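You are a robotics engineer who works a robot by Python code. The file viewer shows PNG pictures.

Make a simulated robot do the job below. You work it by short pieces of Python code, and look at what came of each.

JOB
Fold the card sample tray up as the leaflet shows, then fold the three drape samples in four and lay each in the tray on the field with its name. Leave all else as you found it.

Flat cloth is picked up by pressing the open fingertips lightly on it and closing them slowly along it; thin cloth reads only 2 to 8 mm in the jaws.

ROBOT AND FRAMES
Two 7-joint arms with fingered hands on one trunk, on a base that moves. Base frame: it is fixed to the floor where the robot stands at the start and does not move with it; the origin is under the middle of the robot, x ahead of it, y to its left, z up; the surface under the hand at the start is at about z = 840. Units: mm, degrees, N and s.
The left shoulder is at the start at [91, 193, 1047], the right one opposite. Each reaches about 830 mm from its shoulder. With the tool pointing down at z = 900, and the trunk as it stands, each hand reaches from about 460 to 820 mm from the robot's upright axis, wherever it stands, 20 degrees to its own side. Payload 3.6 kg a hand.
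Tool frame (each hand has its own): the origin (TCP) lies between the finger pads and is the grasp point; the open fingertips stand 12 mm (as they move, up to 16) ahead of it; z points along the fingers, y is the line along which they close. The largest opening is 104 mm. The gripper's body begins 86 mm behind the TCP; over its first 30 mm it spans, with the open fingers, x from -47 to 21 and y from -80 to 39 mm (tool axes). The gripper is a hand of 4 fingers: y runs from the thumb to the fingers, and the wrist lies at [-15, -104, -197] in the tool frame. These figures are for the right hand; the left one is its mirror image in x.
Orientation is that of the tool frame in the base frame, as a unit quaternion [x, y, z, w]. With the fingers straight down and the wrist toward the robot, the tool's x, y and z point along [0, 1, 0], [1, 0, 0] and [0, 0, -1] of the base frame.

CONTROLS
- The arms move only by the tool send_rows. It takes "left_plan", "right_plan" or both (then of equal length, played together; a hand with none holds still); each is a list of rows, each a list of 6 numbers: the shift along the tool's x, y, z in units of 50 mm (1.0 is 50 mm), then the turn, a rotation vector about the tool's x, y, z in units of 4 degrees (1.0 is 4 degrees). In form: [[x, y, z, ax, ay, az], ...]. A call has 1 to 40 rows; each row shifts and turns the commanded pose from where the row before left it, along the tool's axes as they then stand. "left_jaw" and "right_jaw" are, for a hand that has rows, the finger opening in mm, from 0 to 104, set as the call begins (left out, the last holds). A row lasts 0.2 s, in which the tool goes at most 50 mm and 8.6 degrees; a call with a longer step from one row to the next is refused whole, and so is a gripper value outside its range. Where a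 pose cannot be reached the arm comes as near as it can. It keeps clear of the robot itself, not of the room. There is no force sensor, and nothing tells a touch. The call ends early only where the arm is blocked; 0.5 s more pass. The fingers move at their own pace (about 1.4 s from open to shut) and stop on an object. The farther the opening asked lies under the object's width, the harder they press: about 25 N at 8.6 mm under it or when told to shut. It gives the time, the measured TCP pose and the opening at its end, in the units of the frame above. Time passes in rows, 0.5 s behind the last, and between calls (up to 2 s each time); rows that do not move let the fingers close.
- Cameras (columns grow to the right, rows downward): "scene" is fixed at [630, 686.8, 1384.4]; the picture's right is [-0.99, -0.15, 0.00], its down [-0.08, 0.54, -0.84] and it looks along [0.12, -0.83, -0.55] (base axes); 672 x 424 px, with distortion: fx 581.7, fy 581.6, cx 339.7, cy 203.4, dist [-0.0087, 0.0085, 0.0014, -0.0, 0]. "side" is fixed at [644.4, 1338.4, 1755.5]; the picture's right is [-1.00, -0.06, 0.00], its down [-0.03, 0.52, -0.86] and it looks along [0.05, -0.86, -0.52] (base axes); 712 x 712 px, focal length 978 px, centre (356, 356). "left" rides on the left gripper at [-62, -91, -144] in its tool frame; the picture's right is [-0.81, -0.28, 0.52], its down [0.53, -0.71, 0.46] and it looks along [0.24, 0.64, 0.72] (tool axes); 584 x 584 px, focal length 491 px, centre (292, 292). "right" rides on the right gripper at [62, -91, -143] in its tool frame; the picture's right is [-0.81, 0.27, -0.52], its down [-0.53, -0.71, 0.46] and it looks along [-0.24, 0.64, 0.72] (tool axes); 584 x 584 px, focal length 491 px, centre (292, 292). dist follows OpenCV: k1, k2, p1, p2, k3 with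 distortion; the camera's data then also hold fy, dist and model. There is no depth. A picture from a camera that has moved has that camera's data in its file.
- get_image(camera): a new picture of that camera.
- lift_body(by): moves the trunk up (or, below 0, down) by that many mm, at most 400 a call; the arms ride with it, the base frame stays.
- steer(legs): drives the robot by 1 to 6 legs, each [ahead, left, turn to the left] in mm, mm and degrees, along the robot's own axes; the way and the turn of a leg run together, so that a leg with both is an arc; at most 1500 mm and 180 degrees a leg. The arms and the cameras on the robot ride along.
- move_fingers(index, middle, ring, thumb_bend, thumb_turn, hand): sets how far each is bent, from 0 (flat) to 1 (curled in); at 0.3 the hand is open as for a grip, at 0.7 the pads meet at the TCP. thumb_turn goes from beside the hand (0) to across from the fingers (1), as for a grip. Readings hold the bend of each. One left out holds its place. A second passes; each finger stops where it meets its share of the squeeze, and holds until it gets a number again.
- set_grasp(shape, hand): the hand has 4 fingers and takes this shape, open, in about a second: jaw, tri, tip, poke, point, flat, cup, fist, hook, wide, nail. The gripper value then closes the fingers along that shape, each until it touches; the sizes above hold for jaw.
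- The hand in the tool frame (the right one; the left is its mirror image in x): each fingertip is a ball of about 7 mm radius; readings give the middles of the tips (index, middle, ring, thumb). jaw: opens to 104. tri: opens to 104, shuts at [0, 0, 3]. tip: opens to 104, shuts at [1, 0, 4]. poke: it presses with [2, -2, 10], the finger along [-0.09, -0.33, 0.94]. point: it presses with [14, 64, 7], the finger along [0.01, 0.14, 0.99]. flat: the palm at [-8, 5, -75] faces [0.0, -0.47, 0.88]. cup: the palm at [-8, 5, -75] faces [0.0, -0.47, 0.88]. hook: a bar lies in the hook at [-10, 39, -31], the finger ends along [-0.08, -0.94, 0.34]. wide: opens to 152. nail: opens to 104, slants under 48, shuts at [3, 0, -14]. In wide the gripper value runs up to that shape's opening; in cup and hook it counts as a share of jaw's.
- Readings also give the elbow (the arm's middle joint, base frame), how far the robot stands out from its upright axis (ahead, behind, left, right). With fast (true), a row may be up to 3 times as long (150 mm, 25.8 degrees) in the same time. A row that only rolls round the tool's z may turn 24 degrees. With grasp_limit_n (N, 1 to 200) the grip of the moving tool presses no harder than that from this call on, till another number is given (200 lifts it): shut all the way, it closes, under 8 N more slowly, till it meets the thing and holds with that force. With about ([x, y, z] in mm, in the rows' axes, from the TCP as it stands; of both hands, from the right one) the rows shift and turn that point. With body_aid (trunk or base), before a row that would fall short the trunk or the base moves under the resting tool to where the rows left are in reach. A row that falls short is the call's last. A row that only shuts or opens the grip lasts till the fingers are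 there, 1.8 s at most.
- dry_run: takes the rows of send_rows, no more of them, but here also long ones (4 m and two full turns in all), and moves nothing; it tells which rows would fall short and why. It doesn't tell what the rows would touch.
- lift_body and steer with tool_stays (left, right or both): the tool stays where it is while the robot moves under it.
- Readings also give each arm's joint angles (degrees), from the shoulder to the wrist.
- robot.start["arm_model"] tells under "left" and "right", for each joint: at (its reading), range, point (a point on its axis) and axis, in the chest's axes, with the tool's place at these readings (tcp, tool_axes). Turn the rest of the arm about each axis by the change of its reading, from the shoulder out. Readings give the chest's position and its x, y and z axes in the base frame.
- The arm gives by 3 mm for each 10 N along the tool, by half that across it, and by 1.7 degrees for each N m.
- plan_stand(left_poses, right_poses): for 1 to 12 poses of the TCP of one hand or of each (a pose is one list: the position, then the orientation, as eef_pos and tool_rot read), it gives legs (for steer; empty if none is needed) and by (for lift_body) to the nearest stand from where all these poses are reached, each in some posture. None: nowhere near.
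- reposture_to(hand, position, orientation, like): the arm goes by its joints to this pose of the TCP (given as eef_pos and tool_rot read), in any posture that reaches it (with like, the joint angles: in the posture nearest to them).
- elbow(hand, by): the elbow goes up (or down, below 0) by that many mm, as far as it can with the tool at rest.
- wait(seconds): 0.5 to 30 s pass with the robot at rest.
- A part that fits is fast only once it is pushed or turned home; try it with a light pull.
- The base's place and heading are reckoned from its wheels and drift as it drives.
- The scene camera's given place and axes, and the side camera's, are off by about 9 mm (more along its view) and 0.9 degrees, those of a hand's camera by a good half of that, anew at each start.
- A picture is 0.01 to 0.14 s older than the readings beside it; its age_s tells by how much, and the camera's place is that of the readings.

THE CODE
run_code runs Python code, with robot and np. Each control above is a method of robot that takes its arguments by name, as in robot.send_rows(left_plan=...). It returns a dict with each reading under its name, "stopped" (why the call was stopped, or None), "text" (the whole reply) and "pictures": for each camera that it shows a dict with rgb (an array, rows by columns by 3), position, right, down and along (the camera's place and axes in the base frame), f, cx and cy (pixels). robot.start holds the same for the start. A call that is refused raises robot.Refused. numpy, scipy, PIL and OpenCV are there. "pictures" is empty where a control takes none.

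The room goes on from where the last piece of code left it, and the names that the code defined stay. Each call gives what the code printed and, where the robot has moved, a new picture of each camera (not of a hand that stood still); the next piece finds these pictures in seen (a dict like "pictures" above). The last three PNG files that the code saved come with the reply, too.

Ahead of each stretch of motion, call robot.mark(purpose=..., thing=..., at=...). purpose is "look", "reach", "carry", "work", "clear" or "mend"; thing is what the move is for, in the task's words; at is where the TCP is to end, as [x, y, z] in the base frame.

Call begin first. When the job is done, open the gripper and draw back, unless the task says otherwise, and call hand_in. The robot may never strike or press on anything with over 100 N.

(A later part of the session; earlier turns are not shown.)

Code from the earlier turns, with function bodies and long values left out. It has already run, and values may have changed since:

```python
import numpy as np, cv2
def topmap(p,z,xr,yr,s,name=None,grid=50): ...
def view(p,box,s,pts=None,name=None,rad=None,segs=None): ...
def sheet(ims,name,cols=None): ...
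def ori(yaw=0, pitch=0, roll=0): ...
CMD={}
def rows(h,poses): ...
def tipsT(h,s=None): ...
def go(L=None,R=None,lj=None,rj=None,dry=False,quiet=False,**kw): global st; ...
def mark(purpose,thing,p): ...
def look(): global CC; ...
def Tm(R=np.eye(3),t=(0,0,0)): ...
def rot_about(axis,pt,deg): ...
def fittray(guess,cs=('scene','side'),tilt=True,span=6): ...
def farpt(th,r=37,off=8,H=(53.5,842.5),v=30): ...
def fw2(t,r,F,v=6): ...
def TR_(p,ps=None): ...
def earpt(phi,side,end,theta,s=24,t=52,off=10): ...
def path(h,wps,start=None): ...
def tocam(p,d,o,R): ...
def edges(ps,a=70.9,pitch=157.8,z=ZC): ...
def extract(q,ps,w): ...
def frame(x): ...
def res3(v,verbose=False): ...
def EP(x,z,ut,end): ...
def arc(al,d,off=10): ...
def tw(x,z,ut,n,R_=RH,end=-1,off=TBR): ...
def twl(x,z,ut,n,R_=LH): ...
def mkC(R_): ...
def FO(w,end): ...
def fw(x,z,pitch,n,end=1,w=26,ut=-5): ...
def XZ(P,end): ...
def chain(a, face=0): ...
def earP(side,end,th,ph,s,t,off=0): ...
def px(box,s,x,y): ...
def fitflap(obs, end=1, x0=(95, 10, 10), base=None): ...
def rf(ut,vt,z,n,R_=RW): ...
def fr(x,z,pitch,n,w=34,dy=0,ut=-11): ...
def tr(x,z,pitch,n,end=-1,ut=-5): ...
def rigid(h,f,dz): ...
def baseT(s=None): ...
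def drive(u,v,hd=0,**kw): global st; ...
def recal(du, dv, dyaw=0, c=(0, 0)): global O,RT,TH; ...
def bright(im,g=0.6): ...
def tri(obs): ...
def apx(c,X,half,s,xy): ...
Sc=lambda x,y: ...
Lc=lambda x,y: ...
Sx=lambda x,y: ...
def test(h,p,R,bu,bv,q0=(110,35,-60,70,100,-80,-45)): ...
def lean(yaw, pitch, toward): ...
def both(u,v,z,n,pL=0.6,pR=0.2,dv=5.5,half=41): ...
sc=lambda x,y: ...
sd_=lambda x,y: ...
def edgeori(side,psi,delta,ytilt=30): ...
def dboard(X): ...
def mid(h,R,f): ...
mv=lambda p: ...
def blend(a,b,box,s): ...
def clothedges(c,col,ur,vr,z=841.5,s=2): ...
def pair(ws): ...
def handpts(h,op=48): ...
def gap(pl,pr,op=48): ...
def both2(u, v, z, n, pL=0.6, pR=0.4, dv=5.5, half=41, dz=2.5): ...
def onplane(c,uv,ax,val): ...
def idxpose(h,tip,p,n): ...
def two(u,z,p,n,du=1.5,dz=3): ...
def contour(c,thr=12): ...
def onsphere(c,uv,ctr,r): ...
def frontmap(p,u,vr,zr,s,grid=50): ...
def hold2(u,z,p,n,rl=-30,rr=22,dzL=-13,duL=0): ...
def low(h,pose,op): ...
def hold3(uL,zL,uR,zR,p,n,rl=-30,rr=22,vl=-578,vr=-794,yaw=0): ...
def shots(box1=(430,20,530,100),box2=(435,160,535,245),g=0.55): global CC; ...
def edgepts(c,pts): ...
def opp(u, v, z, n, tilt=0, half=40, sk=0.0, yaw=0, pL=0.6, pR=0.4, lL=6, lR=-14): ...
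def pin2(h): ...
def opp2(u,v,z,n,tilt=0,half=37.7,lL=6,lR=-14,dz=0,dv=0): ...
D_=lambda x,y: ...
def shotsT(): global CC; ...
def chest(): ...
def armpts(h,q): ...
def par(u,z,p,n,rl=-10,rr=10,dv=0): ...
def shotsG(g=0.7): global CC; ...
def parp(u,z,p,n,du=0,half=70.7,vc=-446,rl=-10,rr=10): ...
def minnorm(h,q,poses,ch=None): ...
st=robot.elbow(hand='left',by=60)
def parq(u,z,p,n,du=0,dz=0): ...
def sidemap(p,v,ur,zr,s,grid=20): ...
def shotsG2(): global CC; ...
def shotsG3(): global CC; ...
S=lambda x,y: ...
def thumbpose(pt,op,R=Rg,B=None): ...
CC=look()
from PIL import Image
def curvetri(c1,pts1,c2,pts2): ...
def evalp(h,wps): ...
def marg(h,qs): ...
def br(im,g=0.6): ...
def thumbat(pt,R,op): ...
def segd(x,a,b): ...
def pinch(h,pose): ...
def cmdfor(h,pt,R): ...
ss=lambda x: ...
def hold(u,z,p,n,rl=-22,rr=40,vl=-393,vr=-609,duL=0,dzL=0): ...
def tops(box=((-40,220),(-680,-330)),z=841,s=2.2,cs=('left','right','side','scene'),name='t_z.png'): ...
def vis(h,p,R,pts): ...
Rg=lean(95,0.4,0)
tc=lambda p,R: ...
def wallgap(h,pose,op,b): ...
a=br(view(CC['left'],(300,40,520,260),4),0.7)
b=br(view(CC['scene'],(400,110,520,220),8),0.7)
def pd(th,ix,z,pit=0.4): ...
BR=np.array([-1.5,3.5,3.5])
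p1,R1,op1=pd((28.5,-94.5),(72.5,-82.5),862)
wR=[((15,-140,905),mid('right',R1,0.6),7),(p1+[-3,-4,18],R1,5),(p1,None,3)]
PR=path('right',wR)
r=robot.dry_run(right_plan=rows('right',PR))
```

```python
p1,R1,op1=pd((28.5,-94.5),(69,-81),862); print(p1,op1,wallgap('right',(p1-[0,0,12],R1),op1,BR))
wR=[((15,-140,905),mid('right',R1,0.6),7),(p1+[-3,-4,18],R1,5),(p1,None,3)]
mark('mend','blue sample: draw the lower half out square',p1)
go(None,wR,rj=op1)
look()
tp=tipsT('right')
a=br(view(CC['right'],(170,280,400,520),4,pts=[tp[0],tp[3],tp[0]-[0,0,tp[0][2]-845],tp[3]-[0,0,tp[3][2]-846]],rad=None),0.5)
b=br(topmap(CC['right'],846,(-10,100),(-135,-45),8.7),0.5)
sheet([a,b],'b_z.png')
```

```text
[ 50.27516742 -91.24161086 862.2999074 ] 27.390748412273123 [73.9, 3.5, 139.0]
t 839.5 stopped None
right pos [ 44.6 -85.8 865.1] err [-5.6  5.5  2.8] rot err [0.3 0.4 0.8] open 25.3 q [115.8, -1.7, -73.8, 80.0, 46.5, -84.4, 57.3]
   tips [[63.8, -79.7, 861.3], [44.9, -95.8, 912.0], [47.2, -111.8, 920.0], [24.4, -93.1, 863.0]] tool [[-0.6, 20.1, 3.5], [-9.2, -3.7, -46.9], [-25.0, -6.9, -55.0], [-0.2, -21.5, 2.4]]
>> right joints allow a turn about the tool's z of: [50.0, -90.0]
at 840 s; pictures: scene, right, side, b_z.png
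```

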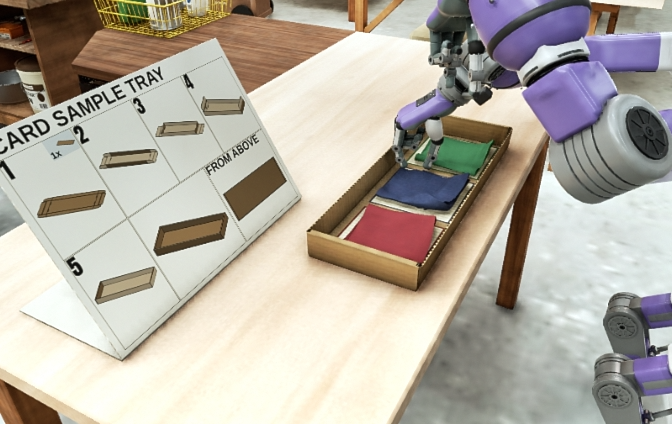

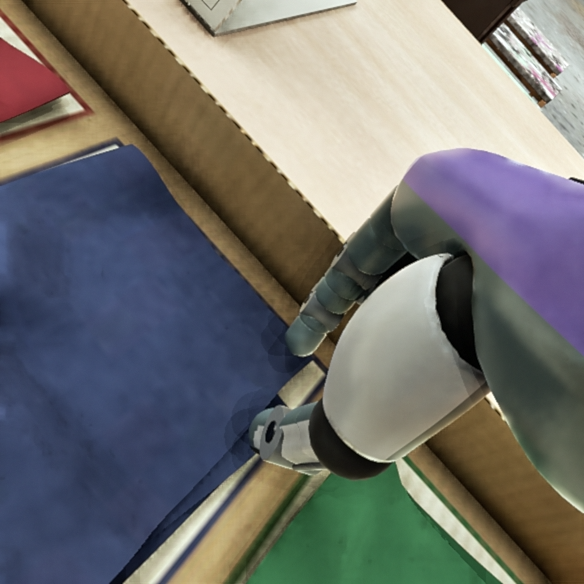

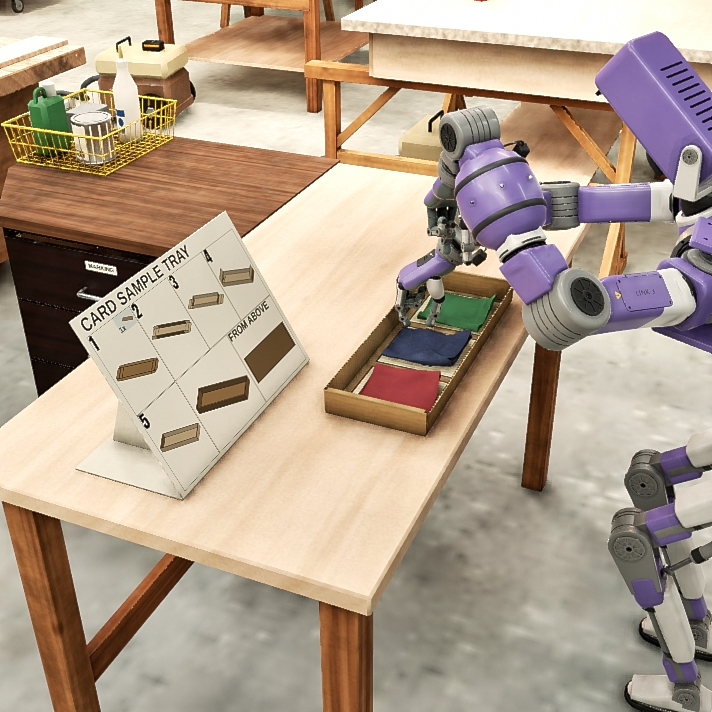

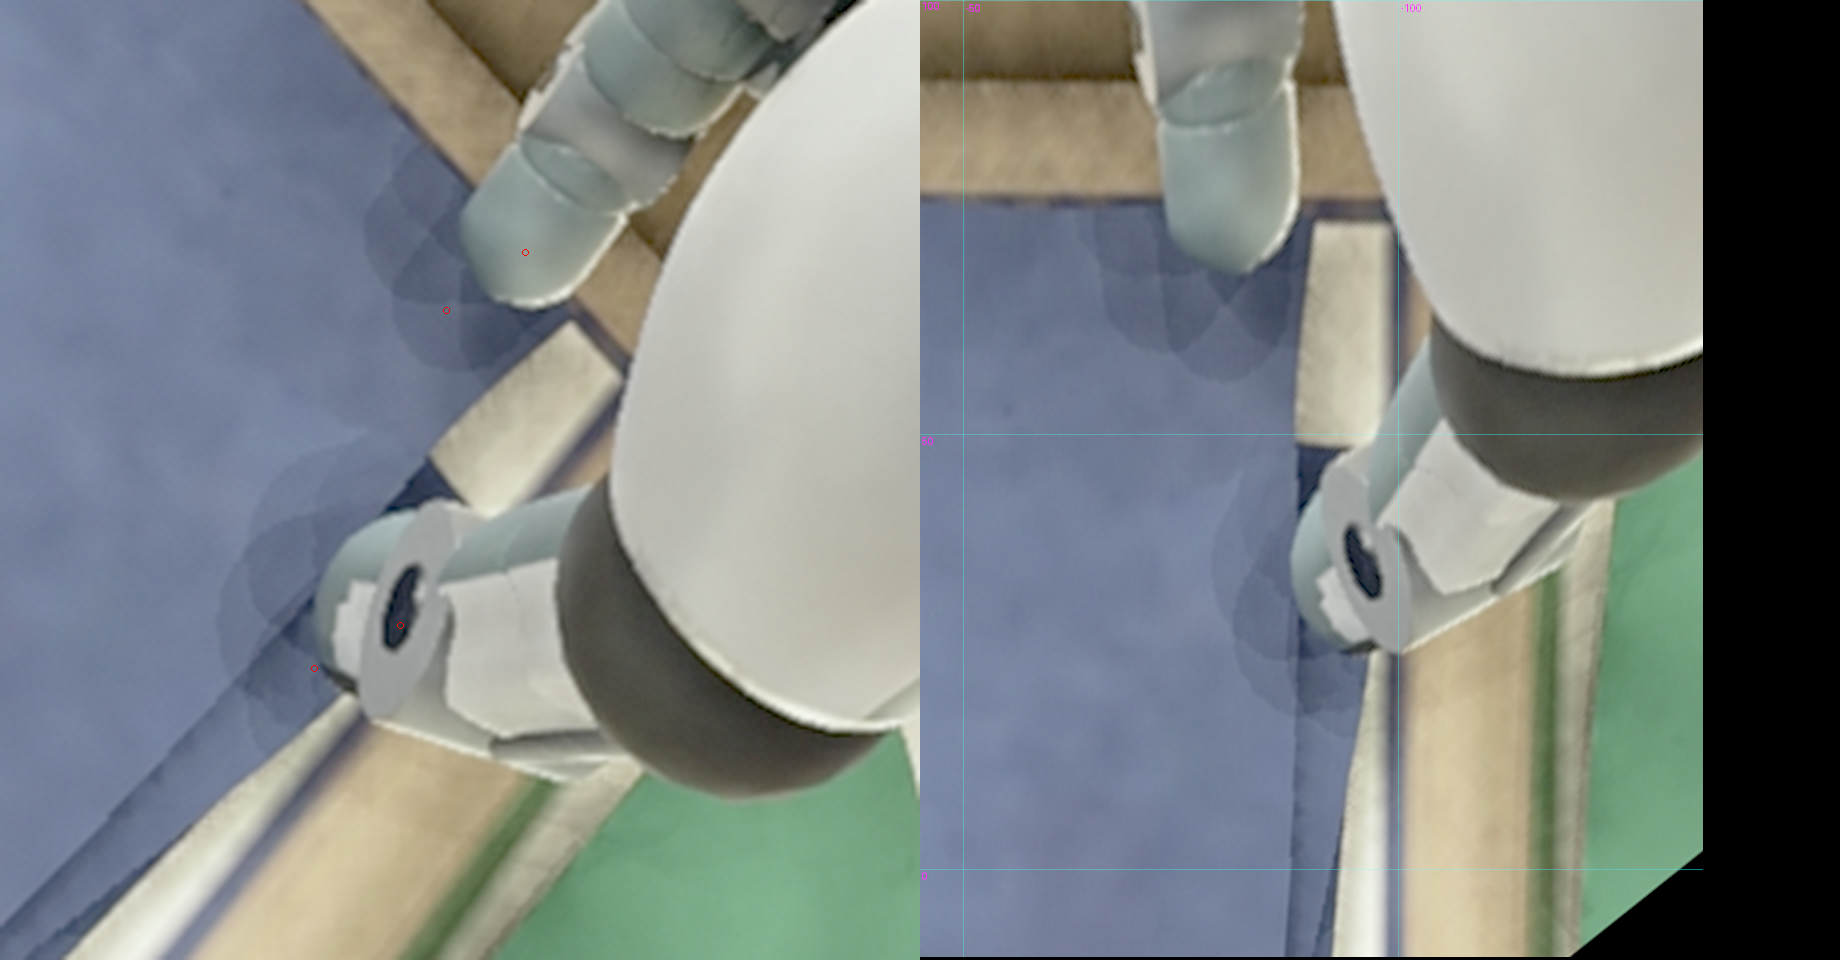

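```python
p0,R0=CMD['right']; R2=ori(18.4,-0.6,0)
p2=p0+np.array([6.0,-2.2,-13.4])
wR=[(p2+[0,0,5],R2,3),(p2,None,3),(None,None,1)]
go(None,wR)
look()
tp=tipsT('right')
a=br(view(CC['right'],(170,280,400,520),4,pts=[tp[0],tp[3],tp[0]-[0,0,tp[0][2]-845],tp[3]-[0,0,tp[3][2]-846]],rad=None),0.5)
b=br(view(CC['scene'],(370,130,480,230),8),0.6)
sheet([a,b],'b_z2.png')
```

```text
t 841.0 stopped None
right pos [ 52.4 -88.4 854.9] err [-3.9  5.1  6. ] rot err [0.  0.5 0.5] open 25.9 q [114.8, -1.3, -74.5, 79.6, 44.9, -83.0, 57.3]
   tips [[71.6, -82.4, 851.5], [51.8, -98.4, 901.8], [53.9, -114.5, 909.8], [32.1, -95.5, 852.4]] tool [[-0.6, 20.1, 3.5], [-9.2, -3.7, -46.9], [-25.0, -6.9, -55.0], [-0.2, -21.5, 2.4]]
>> right joints allow a turn about the tool's z of: [50.0, -90.0]
at 841 s; pictures: scene, right, side, b_z2.png
```

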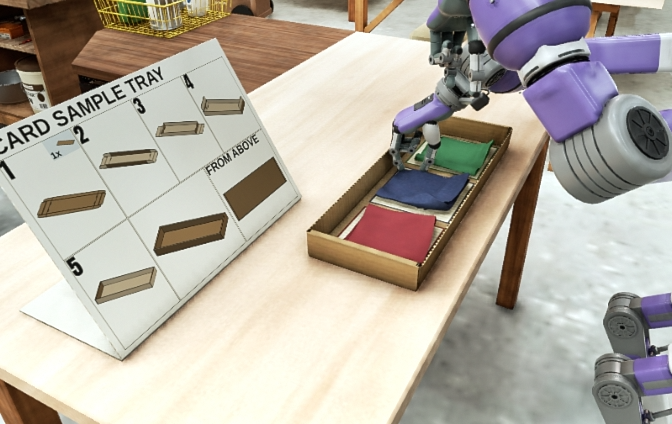

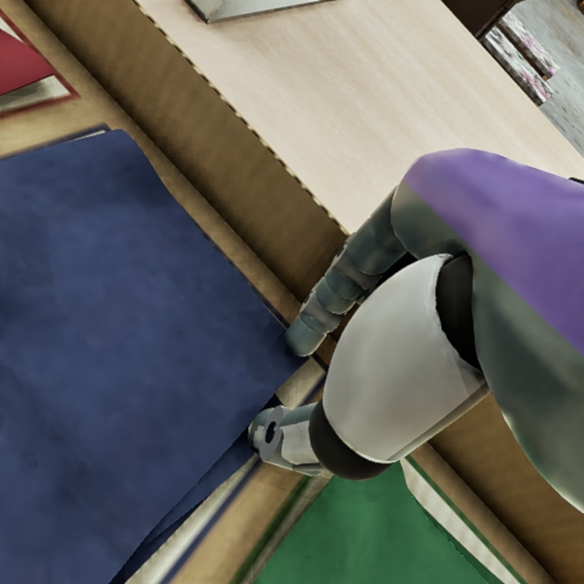

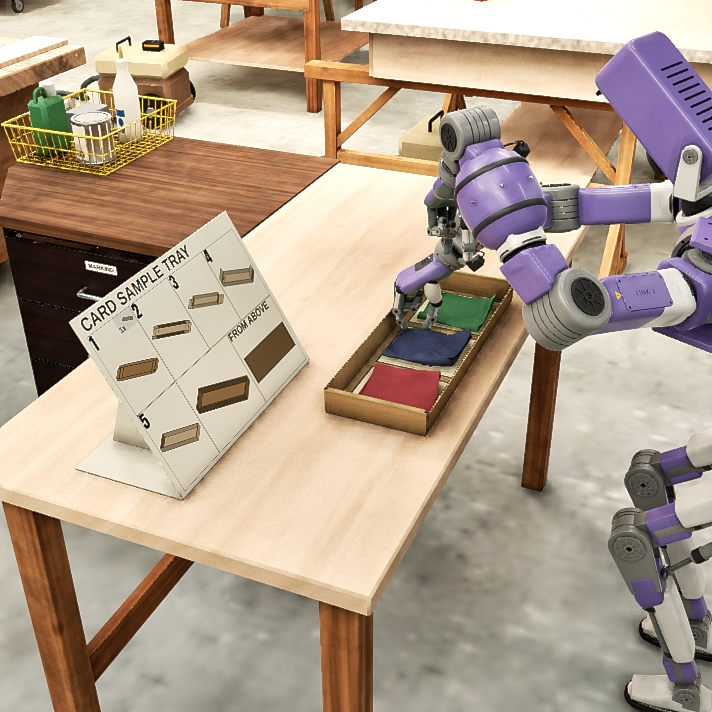

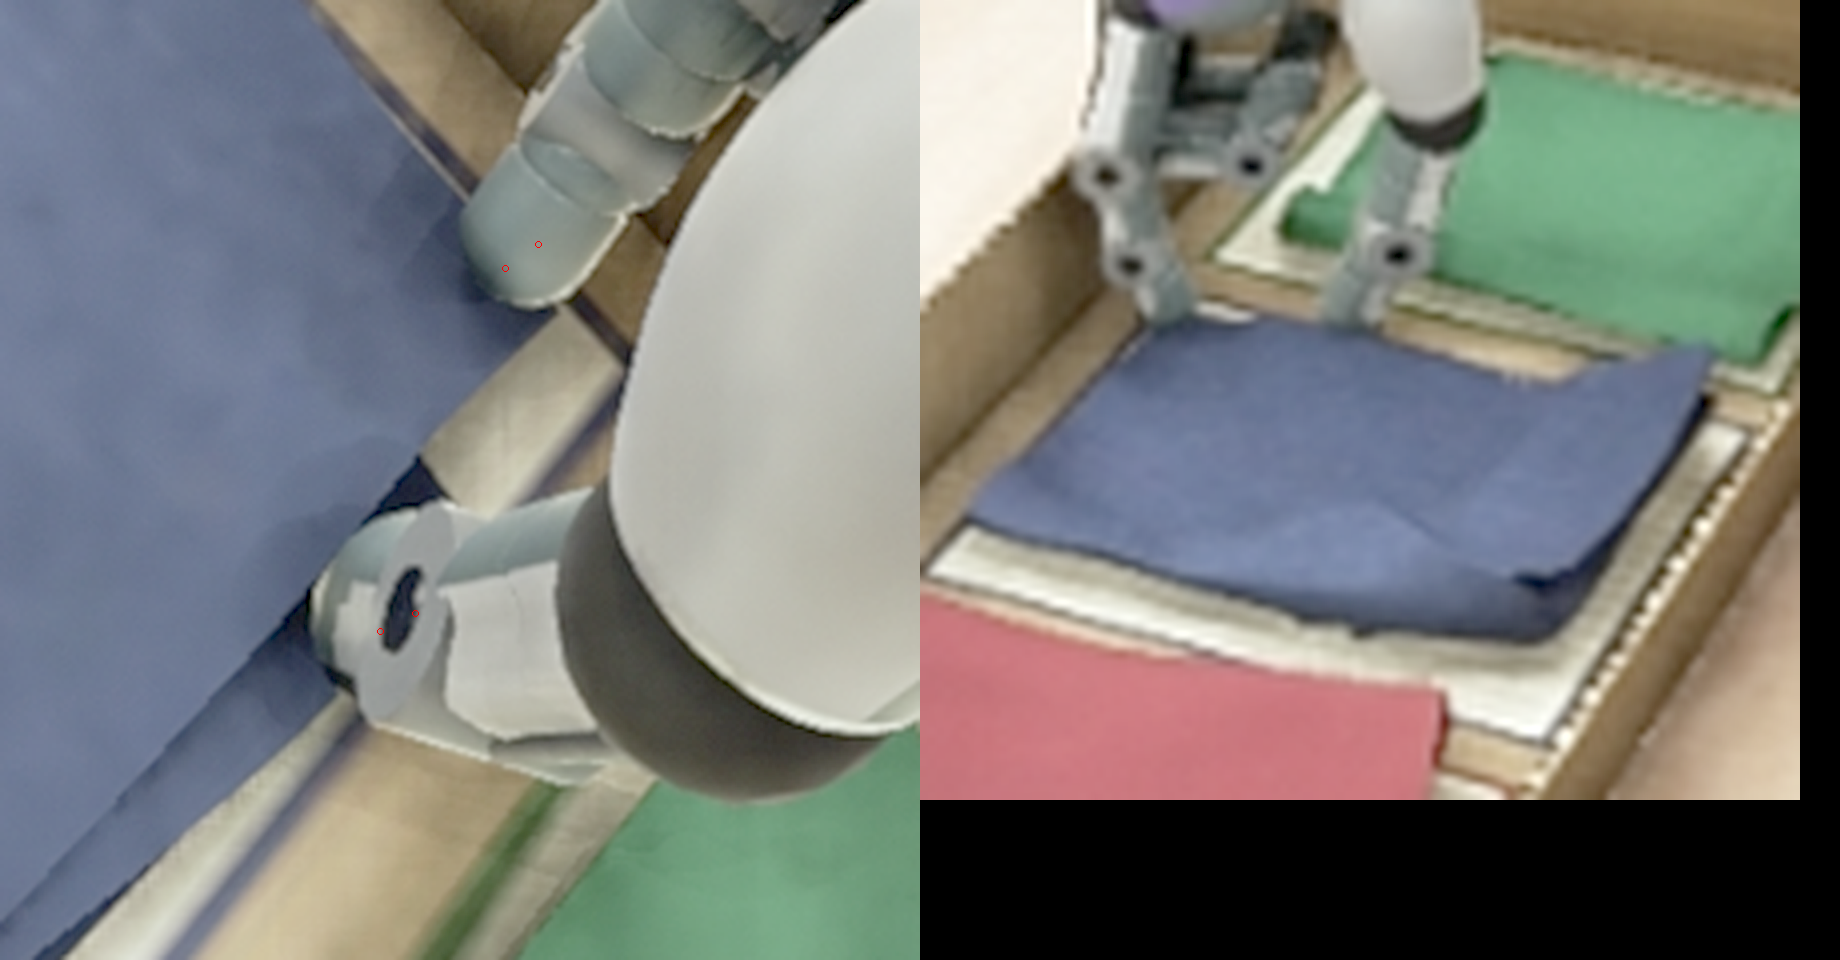

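```python
p0,R0=CMD['right']; R3=ori(34.2,-0.6,0); p3=p0+np.array([7.2,-0.6,0.5])
P=[(p0+(p3-p0)*0.6,mid('right',R3,0.5)),(p3,R3),(p3,R3),(p3,R3),(p3+[-0.5,0,6],R3),(p3+[-2,0,16],R3),(p3+[-5,0,30],R3),(p3+[-8,0,42],R3)]
go(None,P,rj=9.5)
look()
a=br(topmap(CC['right'],846,(-70,100),(-135,45),5),0.5); b=br(topmap(CC['left'],846,(-70,100),(-135,45),5),0.5)
sheet([a,b],'b_z3.png')
br(view(CC['scene'],(360,130,490,230),8),0.6).save('b_z4.png')
```

```text
t 843.1 stopped None
right pos [ 51.1 -89.3 895. ] err [-4.3  4.8  3.6] rot err [0.2 0.2 0.4] open 9.3 q [117.5, 1.4, -70.8, 79.9, 54.5, -77.9, 39.9]
   tips [[60.2, -81.8, 891.6], [51.9, -98.4, 943.3], [59.4, -114.3, 949.8], [40.3, -96.6, 892.0]] tool [[1.0, 11.7, 3.5], [-7.7, -4.1, -48.4], [-25.0, -6.9, -55.0], [0.1, -13.1, 2.9]]
>> right joints allow a turn about the tool's z of: [70.0, -70.0]
at 843 s; pictures: scene, right, side, b_z3.png, b_z4.png
```

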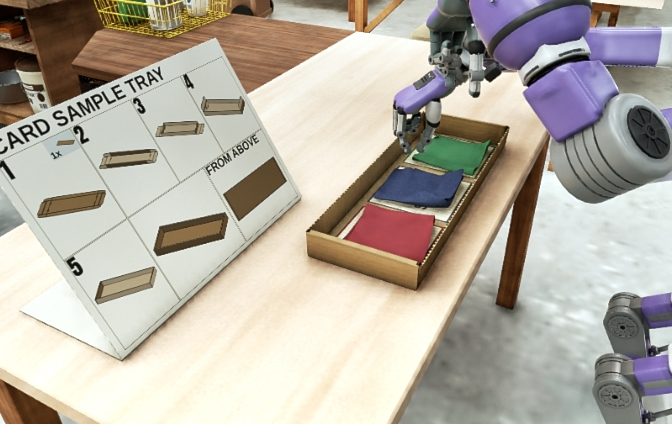

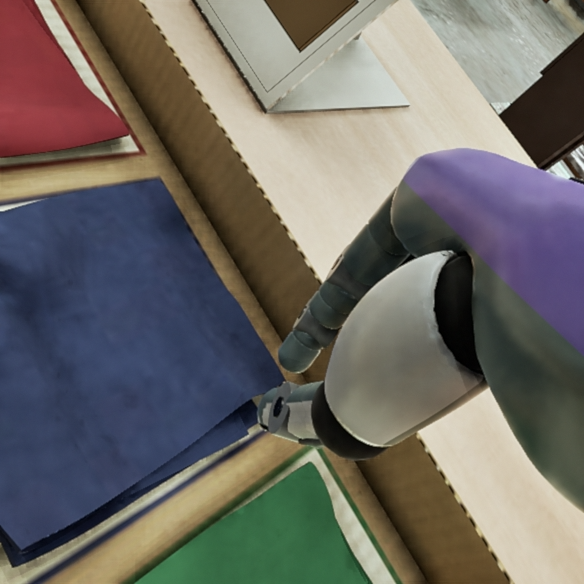

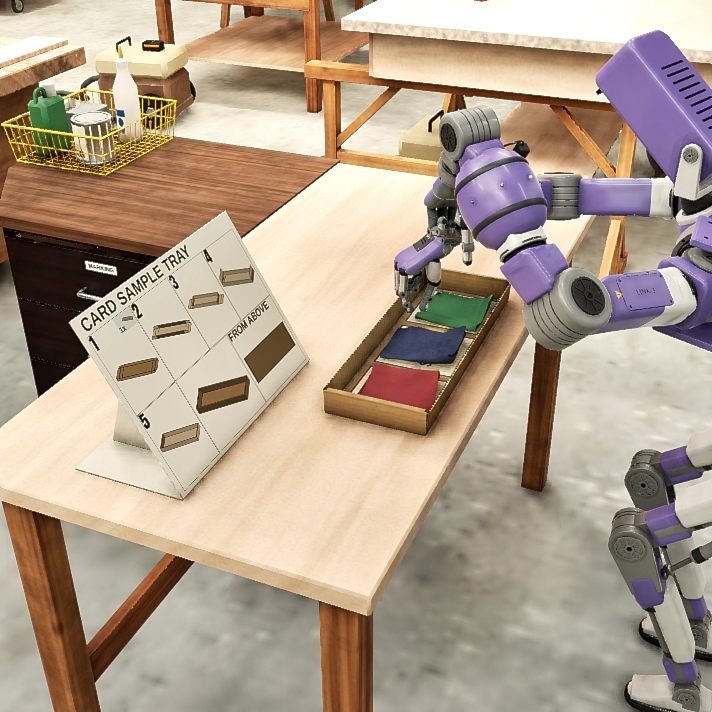

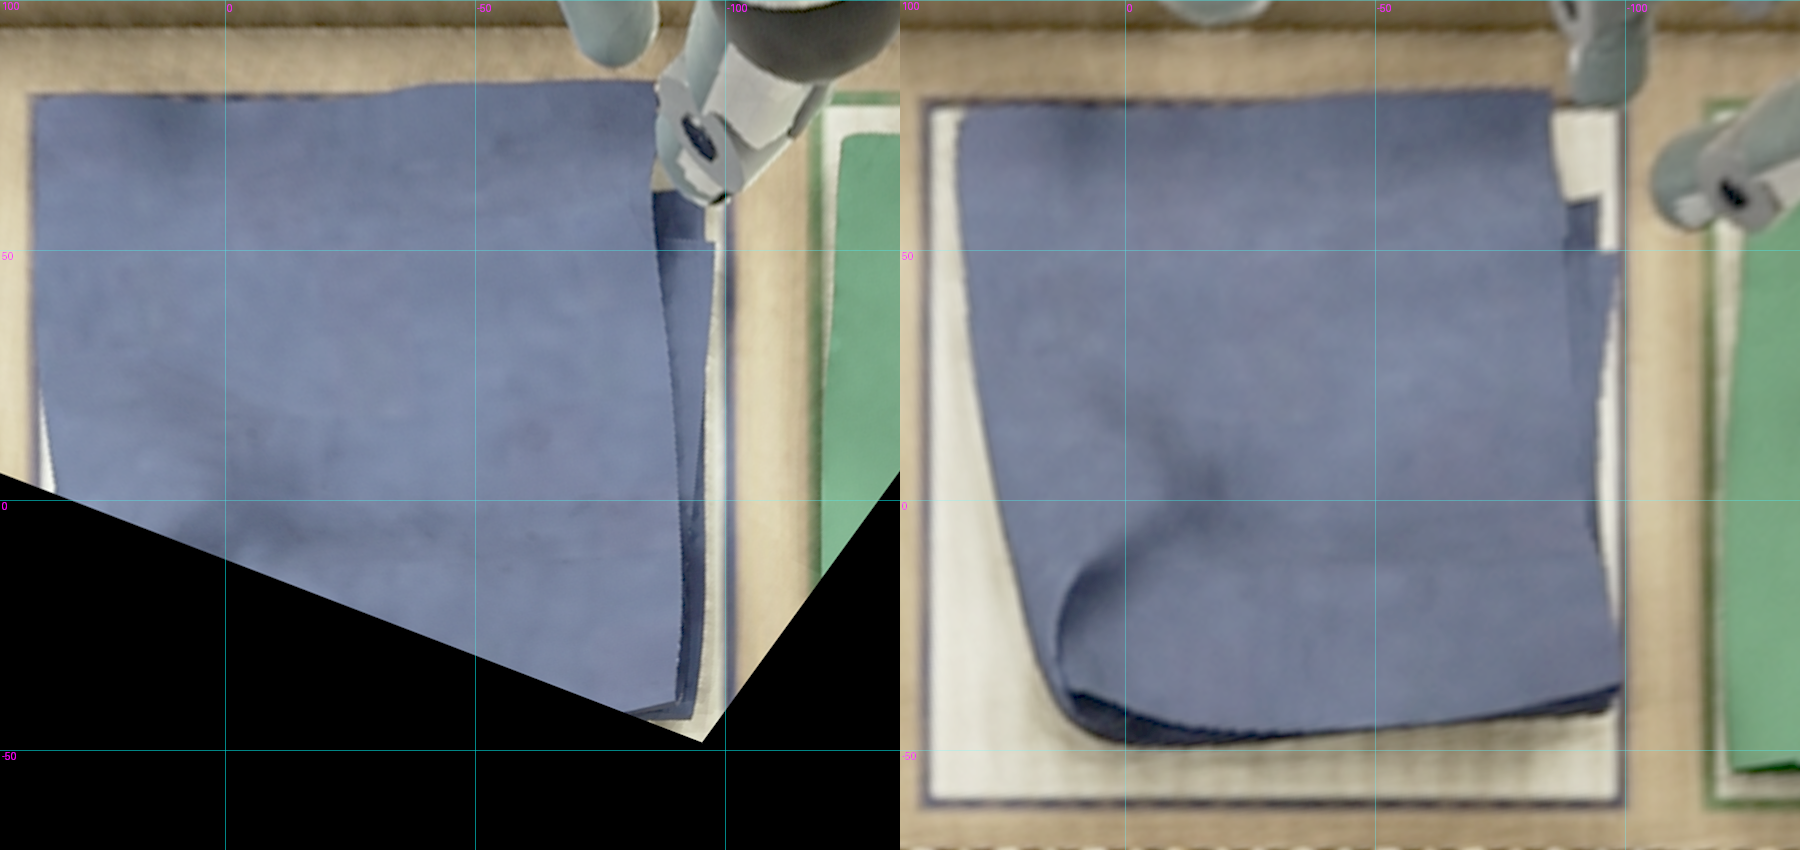

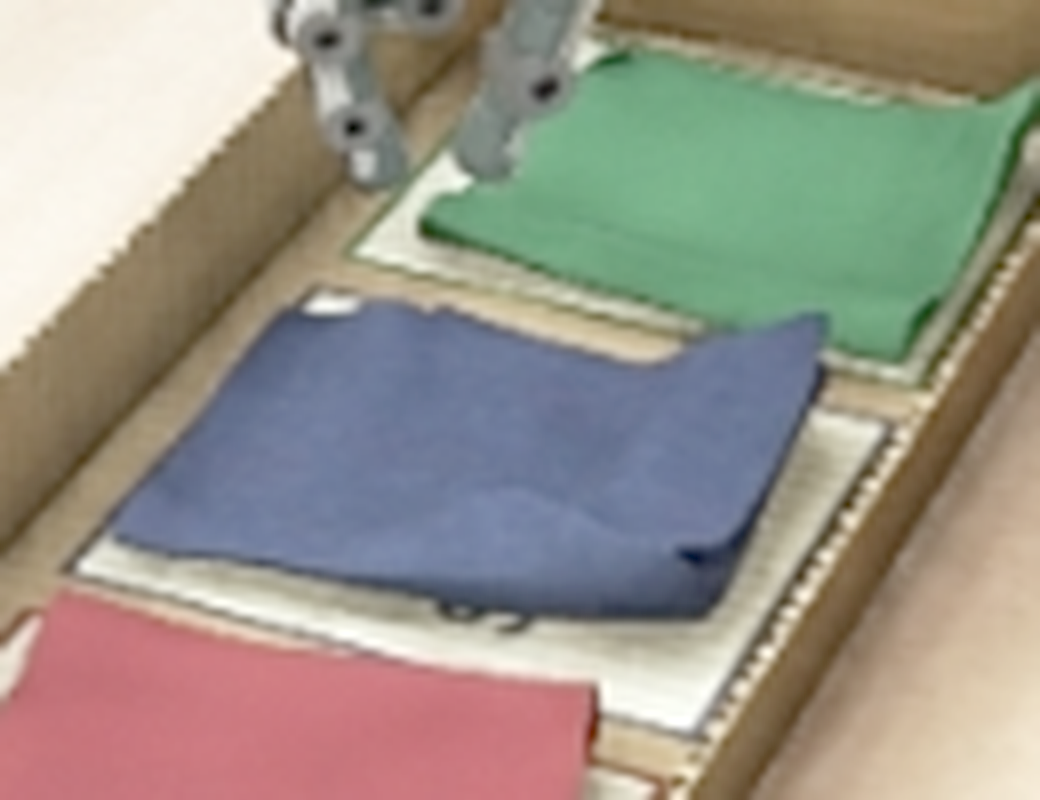

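```python
for cs in (('left',),('right',),('scene','side')):
    try: print(cs,fittray((10,-32,0.8),cs=cs,tilt=False))
    except Exception as e: print(cs,e)
br(view(CC['right'],(0,360,300,584),5),0.45).save('b_z5.png')
br(view(CC['left'],(230,0,540,470),2.6),0.7).save('b_z6.png')
```

```text
('left',) (array([ 10.65, -30.37,  -0.08]), np.float64(-20.4))
('right',) (array([ 11.24, -30.  ,   0.07]), np.float64(-7.9))
('scene', 'side') (array([ 10.47, -31.54,   0.72]), np.float64(-7.0))
at 843 s; pictures: b_z5.png, b_z6.png
```

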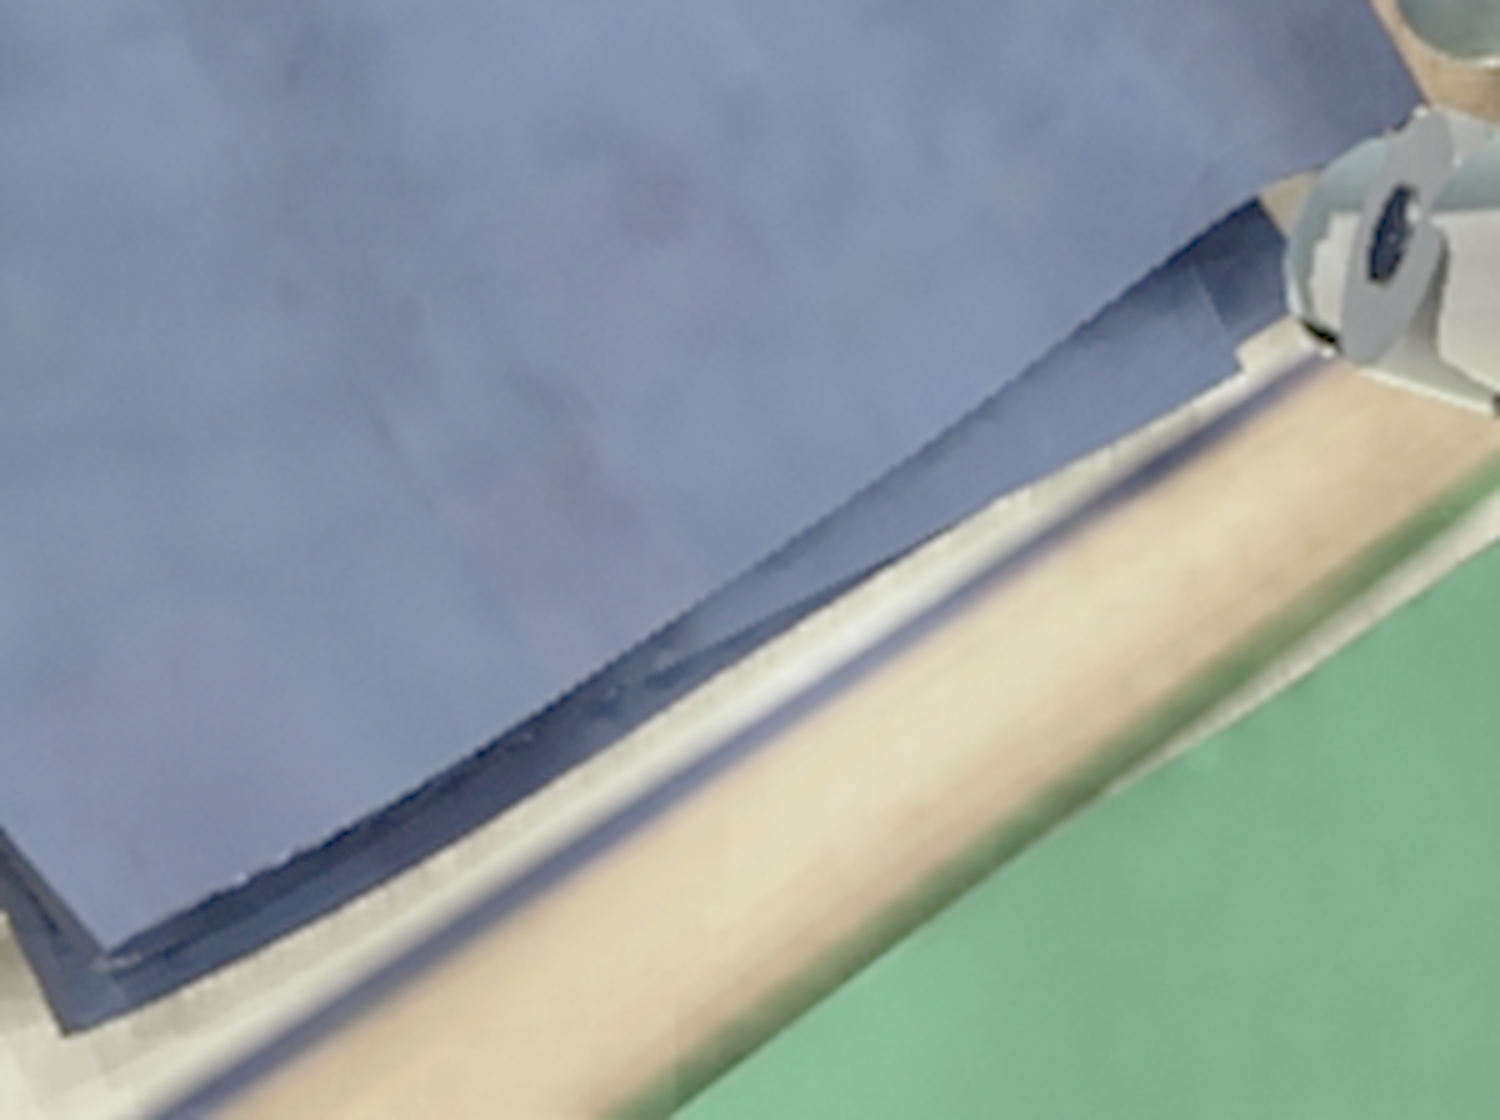

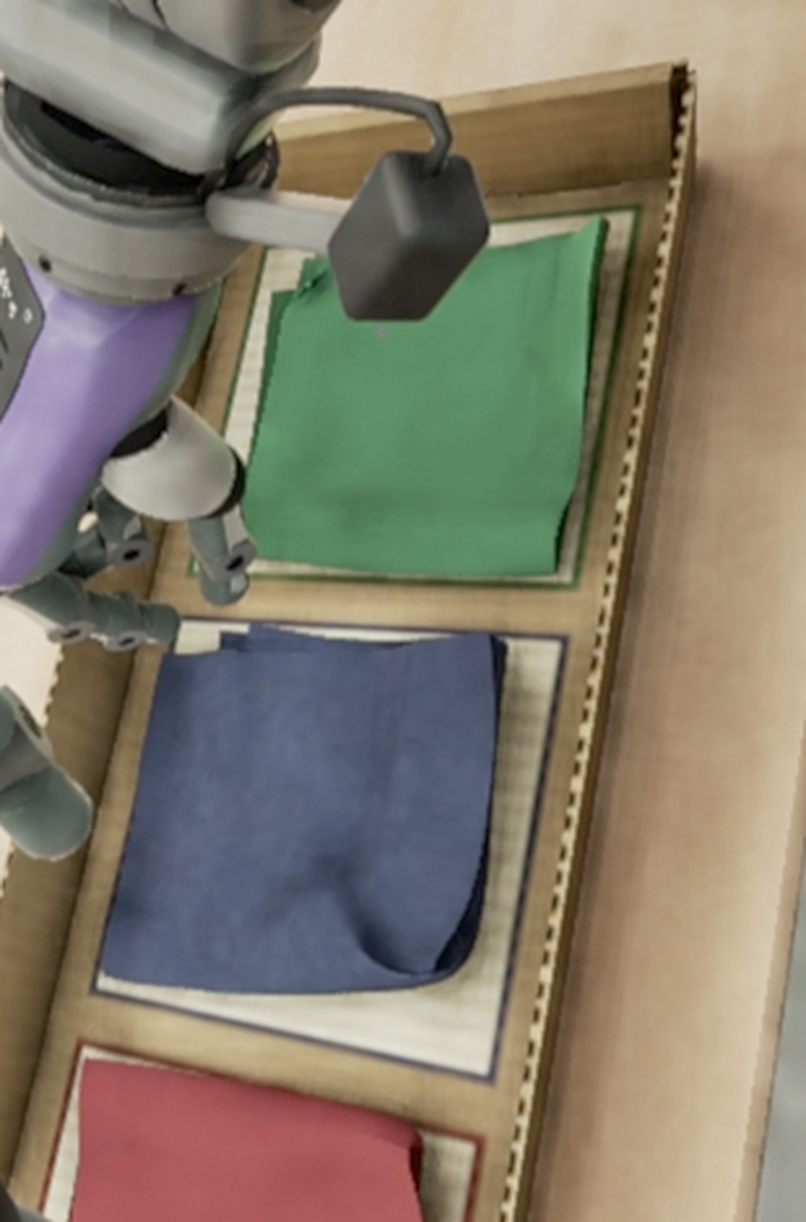

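```python
Rb=lean(72,0.3,0); BR=np.array([-3.2,4.6,3.6])
wR=[(tc((5,-70,888),Rb),mid('right',Rb,0.8),5),(tc((-15,-64,872),Rb),Rb,3),(tc((-24,-64,862),Rb),None,3),(tc((-42,-64,860),Rb),None,4),(None,None,1),(tc((-42,-64,905),Rb),None,4)]
evalp('right',wR); PR=path('right',wR)
print(min(gap(CMD['left'],p,70) for p in PR),np.min([wallgap('right',p,9.5,BR-[4,0,0]) for p in PR],0))
print([round(gap(CMD['left'],p,70)) for p in PR])
ptsL,_=armpts('left',st['left_joint angles']); 
r=robot.dry_run(right_plan=rows('right',PR)); print(r['text'][:60])
```

```text
right q end [116.   4. -68.  89.  73. -75.   9.] min/max q6 -76 -71 elbow [-125. -435. 1004.] min elbow z 979.0
64.48330139487739 [ 10.6  34.6 147.3]
[103, 109, 102, 94, 88, 87, 88, 91, 94, 96, 98, 98, 99, 99, 99, 99, 94, 84, 72, 64]
every row is in reach
right fingertips at the last pose, as
at 843 s; pictures: scene, side
```

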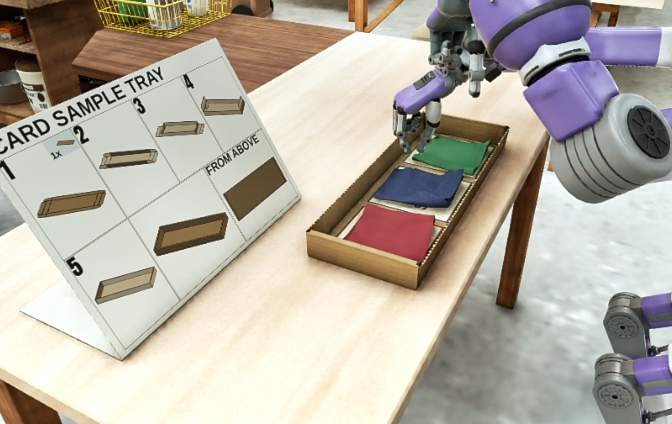

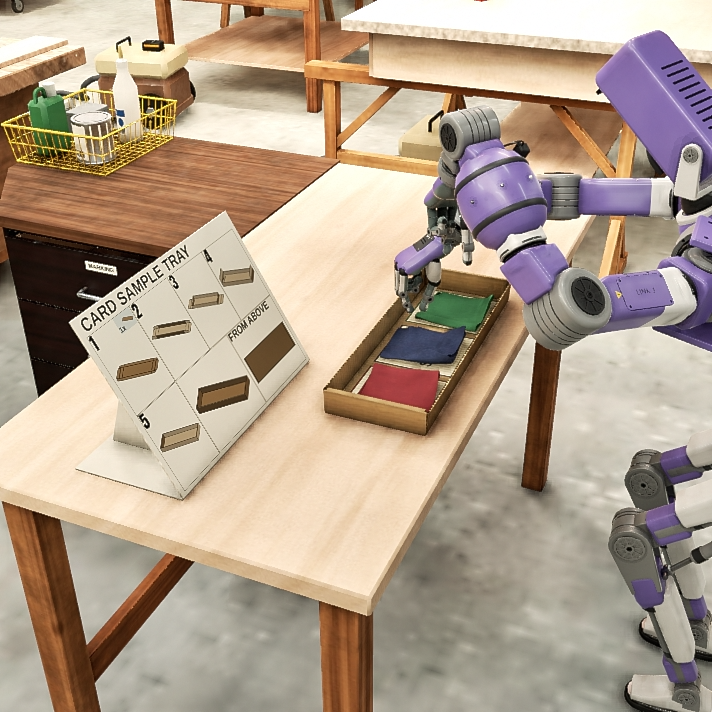

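```python
mark('mend','blue sample: smooth the top layer square',wR[3][0])
go(None,wR[:4])
look()
b=br(topmap(CC['left'],846,(-70,100),(-135,45),5),0.5); a=br(view(CC['scene'],(360,130,490,230),8),0.6)
sheet([b,a],'b_z7.png')
```

```text
t 846.4 stopped None
right pos [-40.7 -63.9 864.2] err [-1.9  4.6  4. ] rot err [0.2 0.1 0.5] open 9.8 q [111.1, 4.0, -70.2, 89.7, 69.7, -71.5, 8.4]
   tips [[-38.2, -52.5, 860.7], [-34.7, -70.3, 911.9], [-18.7, -77.9, 919.1], [-44.8, -76.4, 861.3]] tool [[1.0, 11.7, 3.5], [-7.5, -4.4, -47.7], [-25.0, -6.9, -55.0], [0.1, -13.1, 2.9]]
>> right joints allow a turn about the tool's z of: [100.0, -70.0]
at 846 s; pictures: scene, right, side
```

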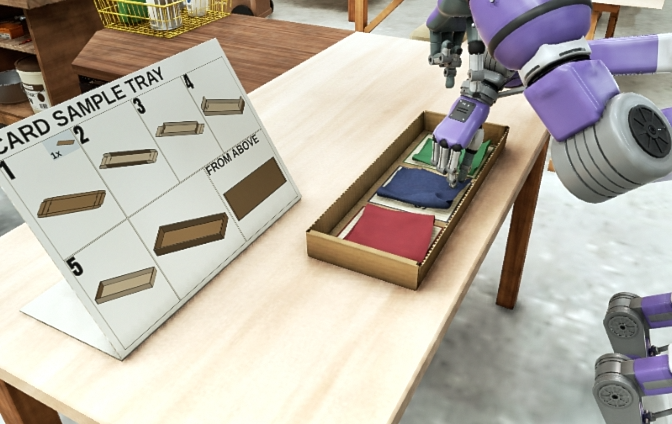

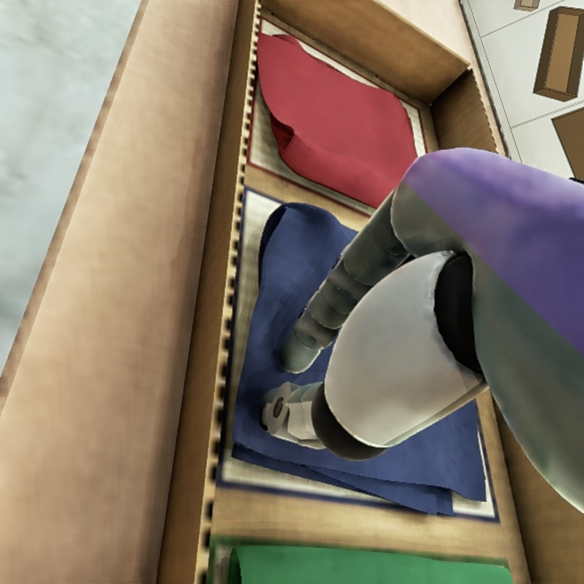

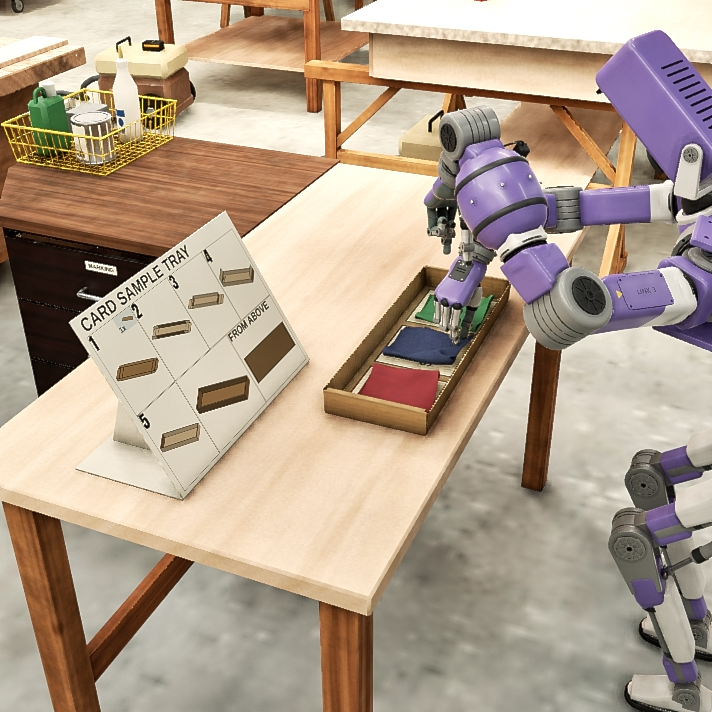

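View /workdir/runs/start0/b_z7.png

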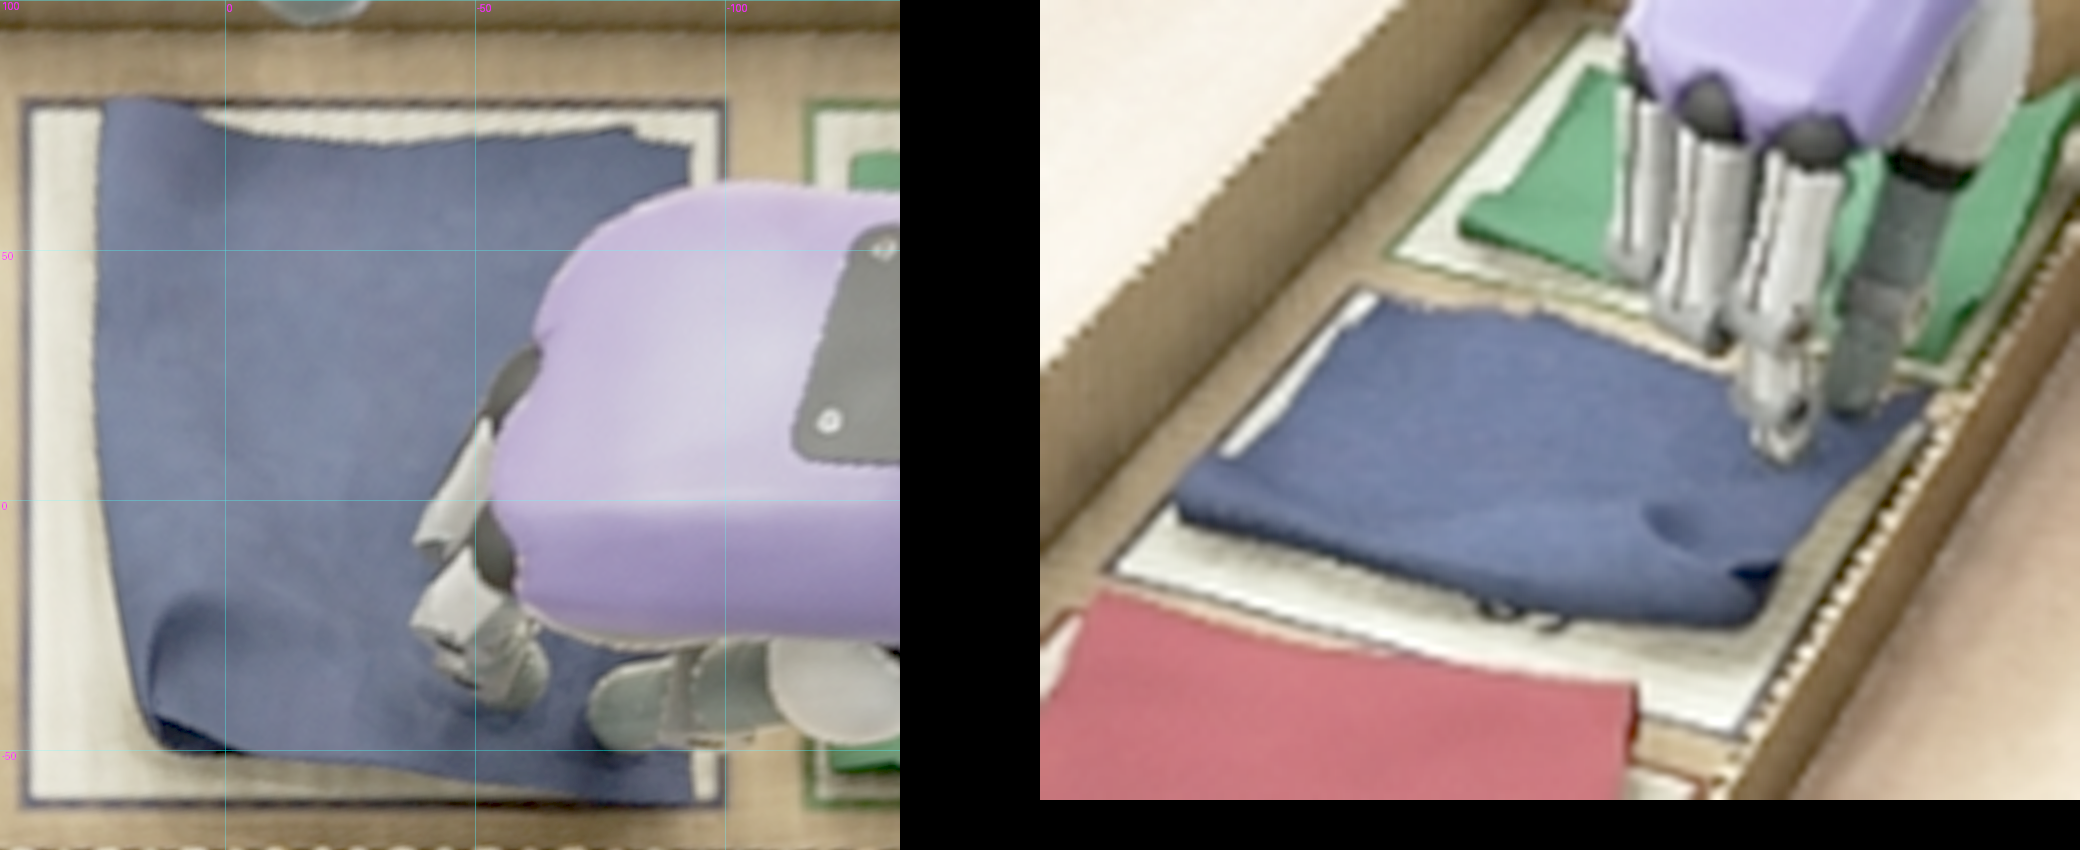

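```python
br(topmap(CC['right'],846,(-70,100),(-135,-20),6),0.5).save('b_z8.png')
```

```text
at 846 s; pictures: b_z8.png
```

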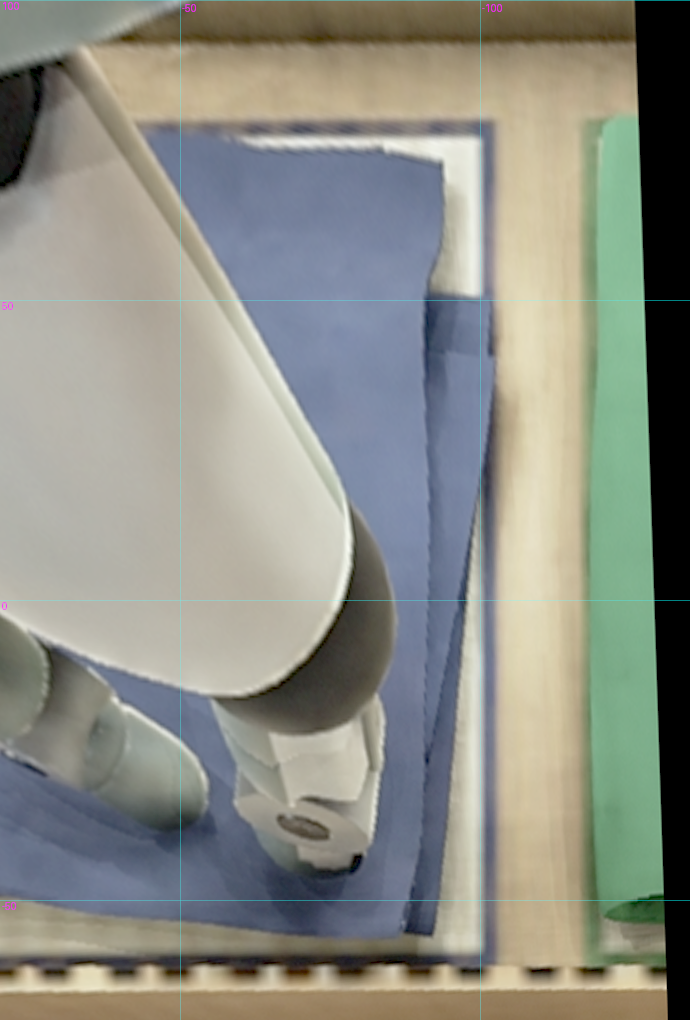

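```python
def st2(im):
    a=np.asarray(im).astype(float); g=np.clip((a-8)/(95-8),0,1)**0.8
    return Image.fromarray((255*g).astype(np.uint8))
st2(view(CC['right'],(220,400,370,520),9)).save('b_z9.png')
st2(view(CC['right'],(360,420,510,540),9)).save('b_z10.png')
```

```text
at 846 s; pictures: b_z9.png, b_z10.png
```

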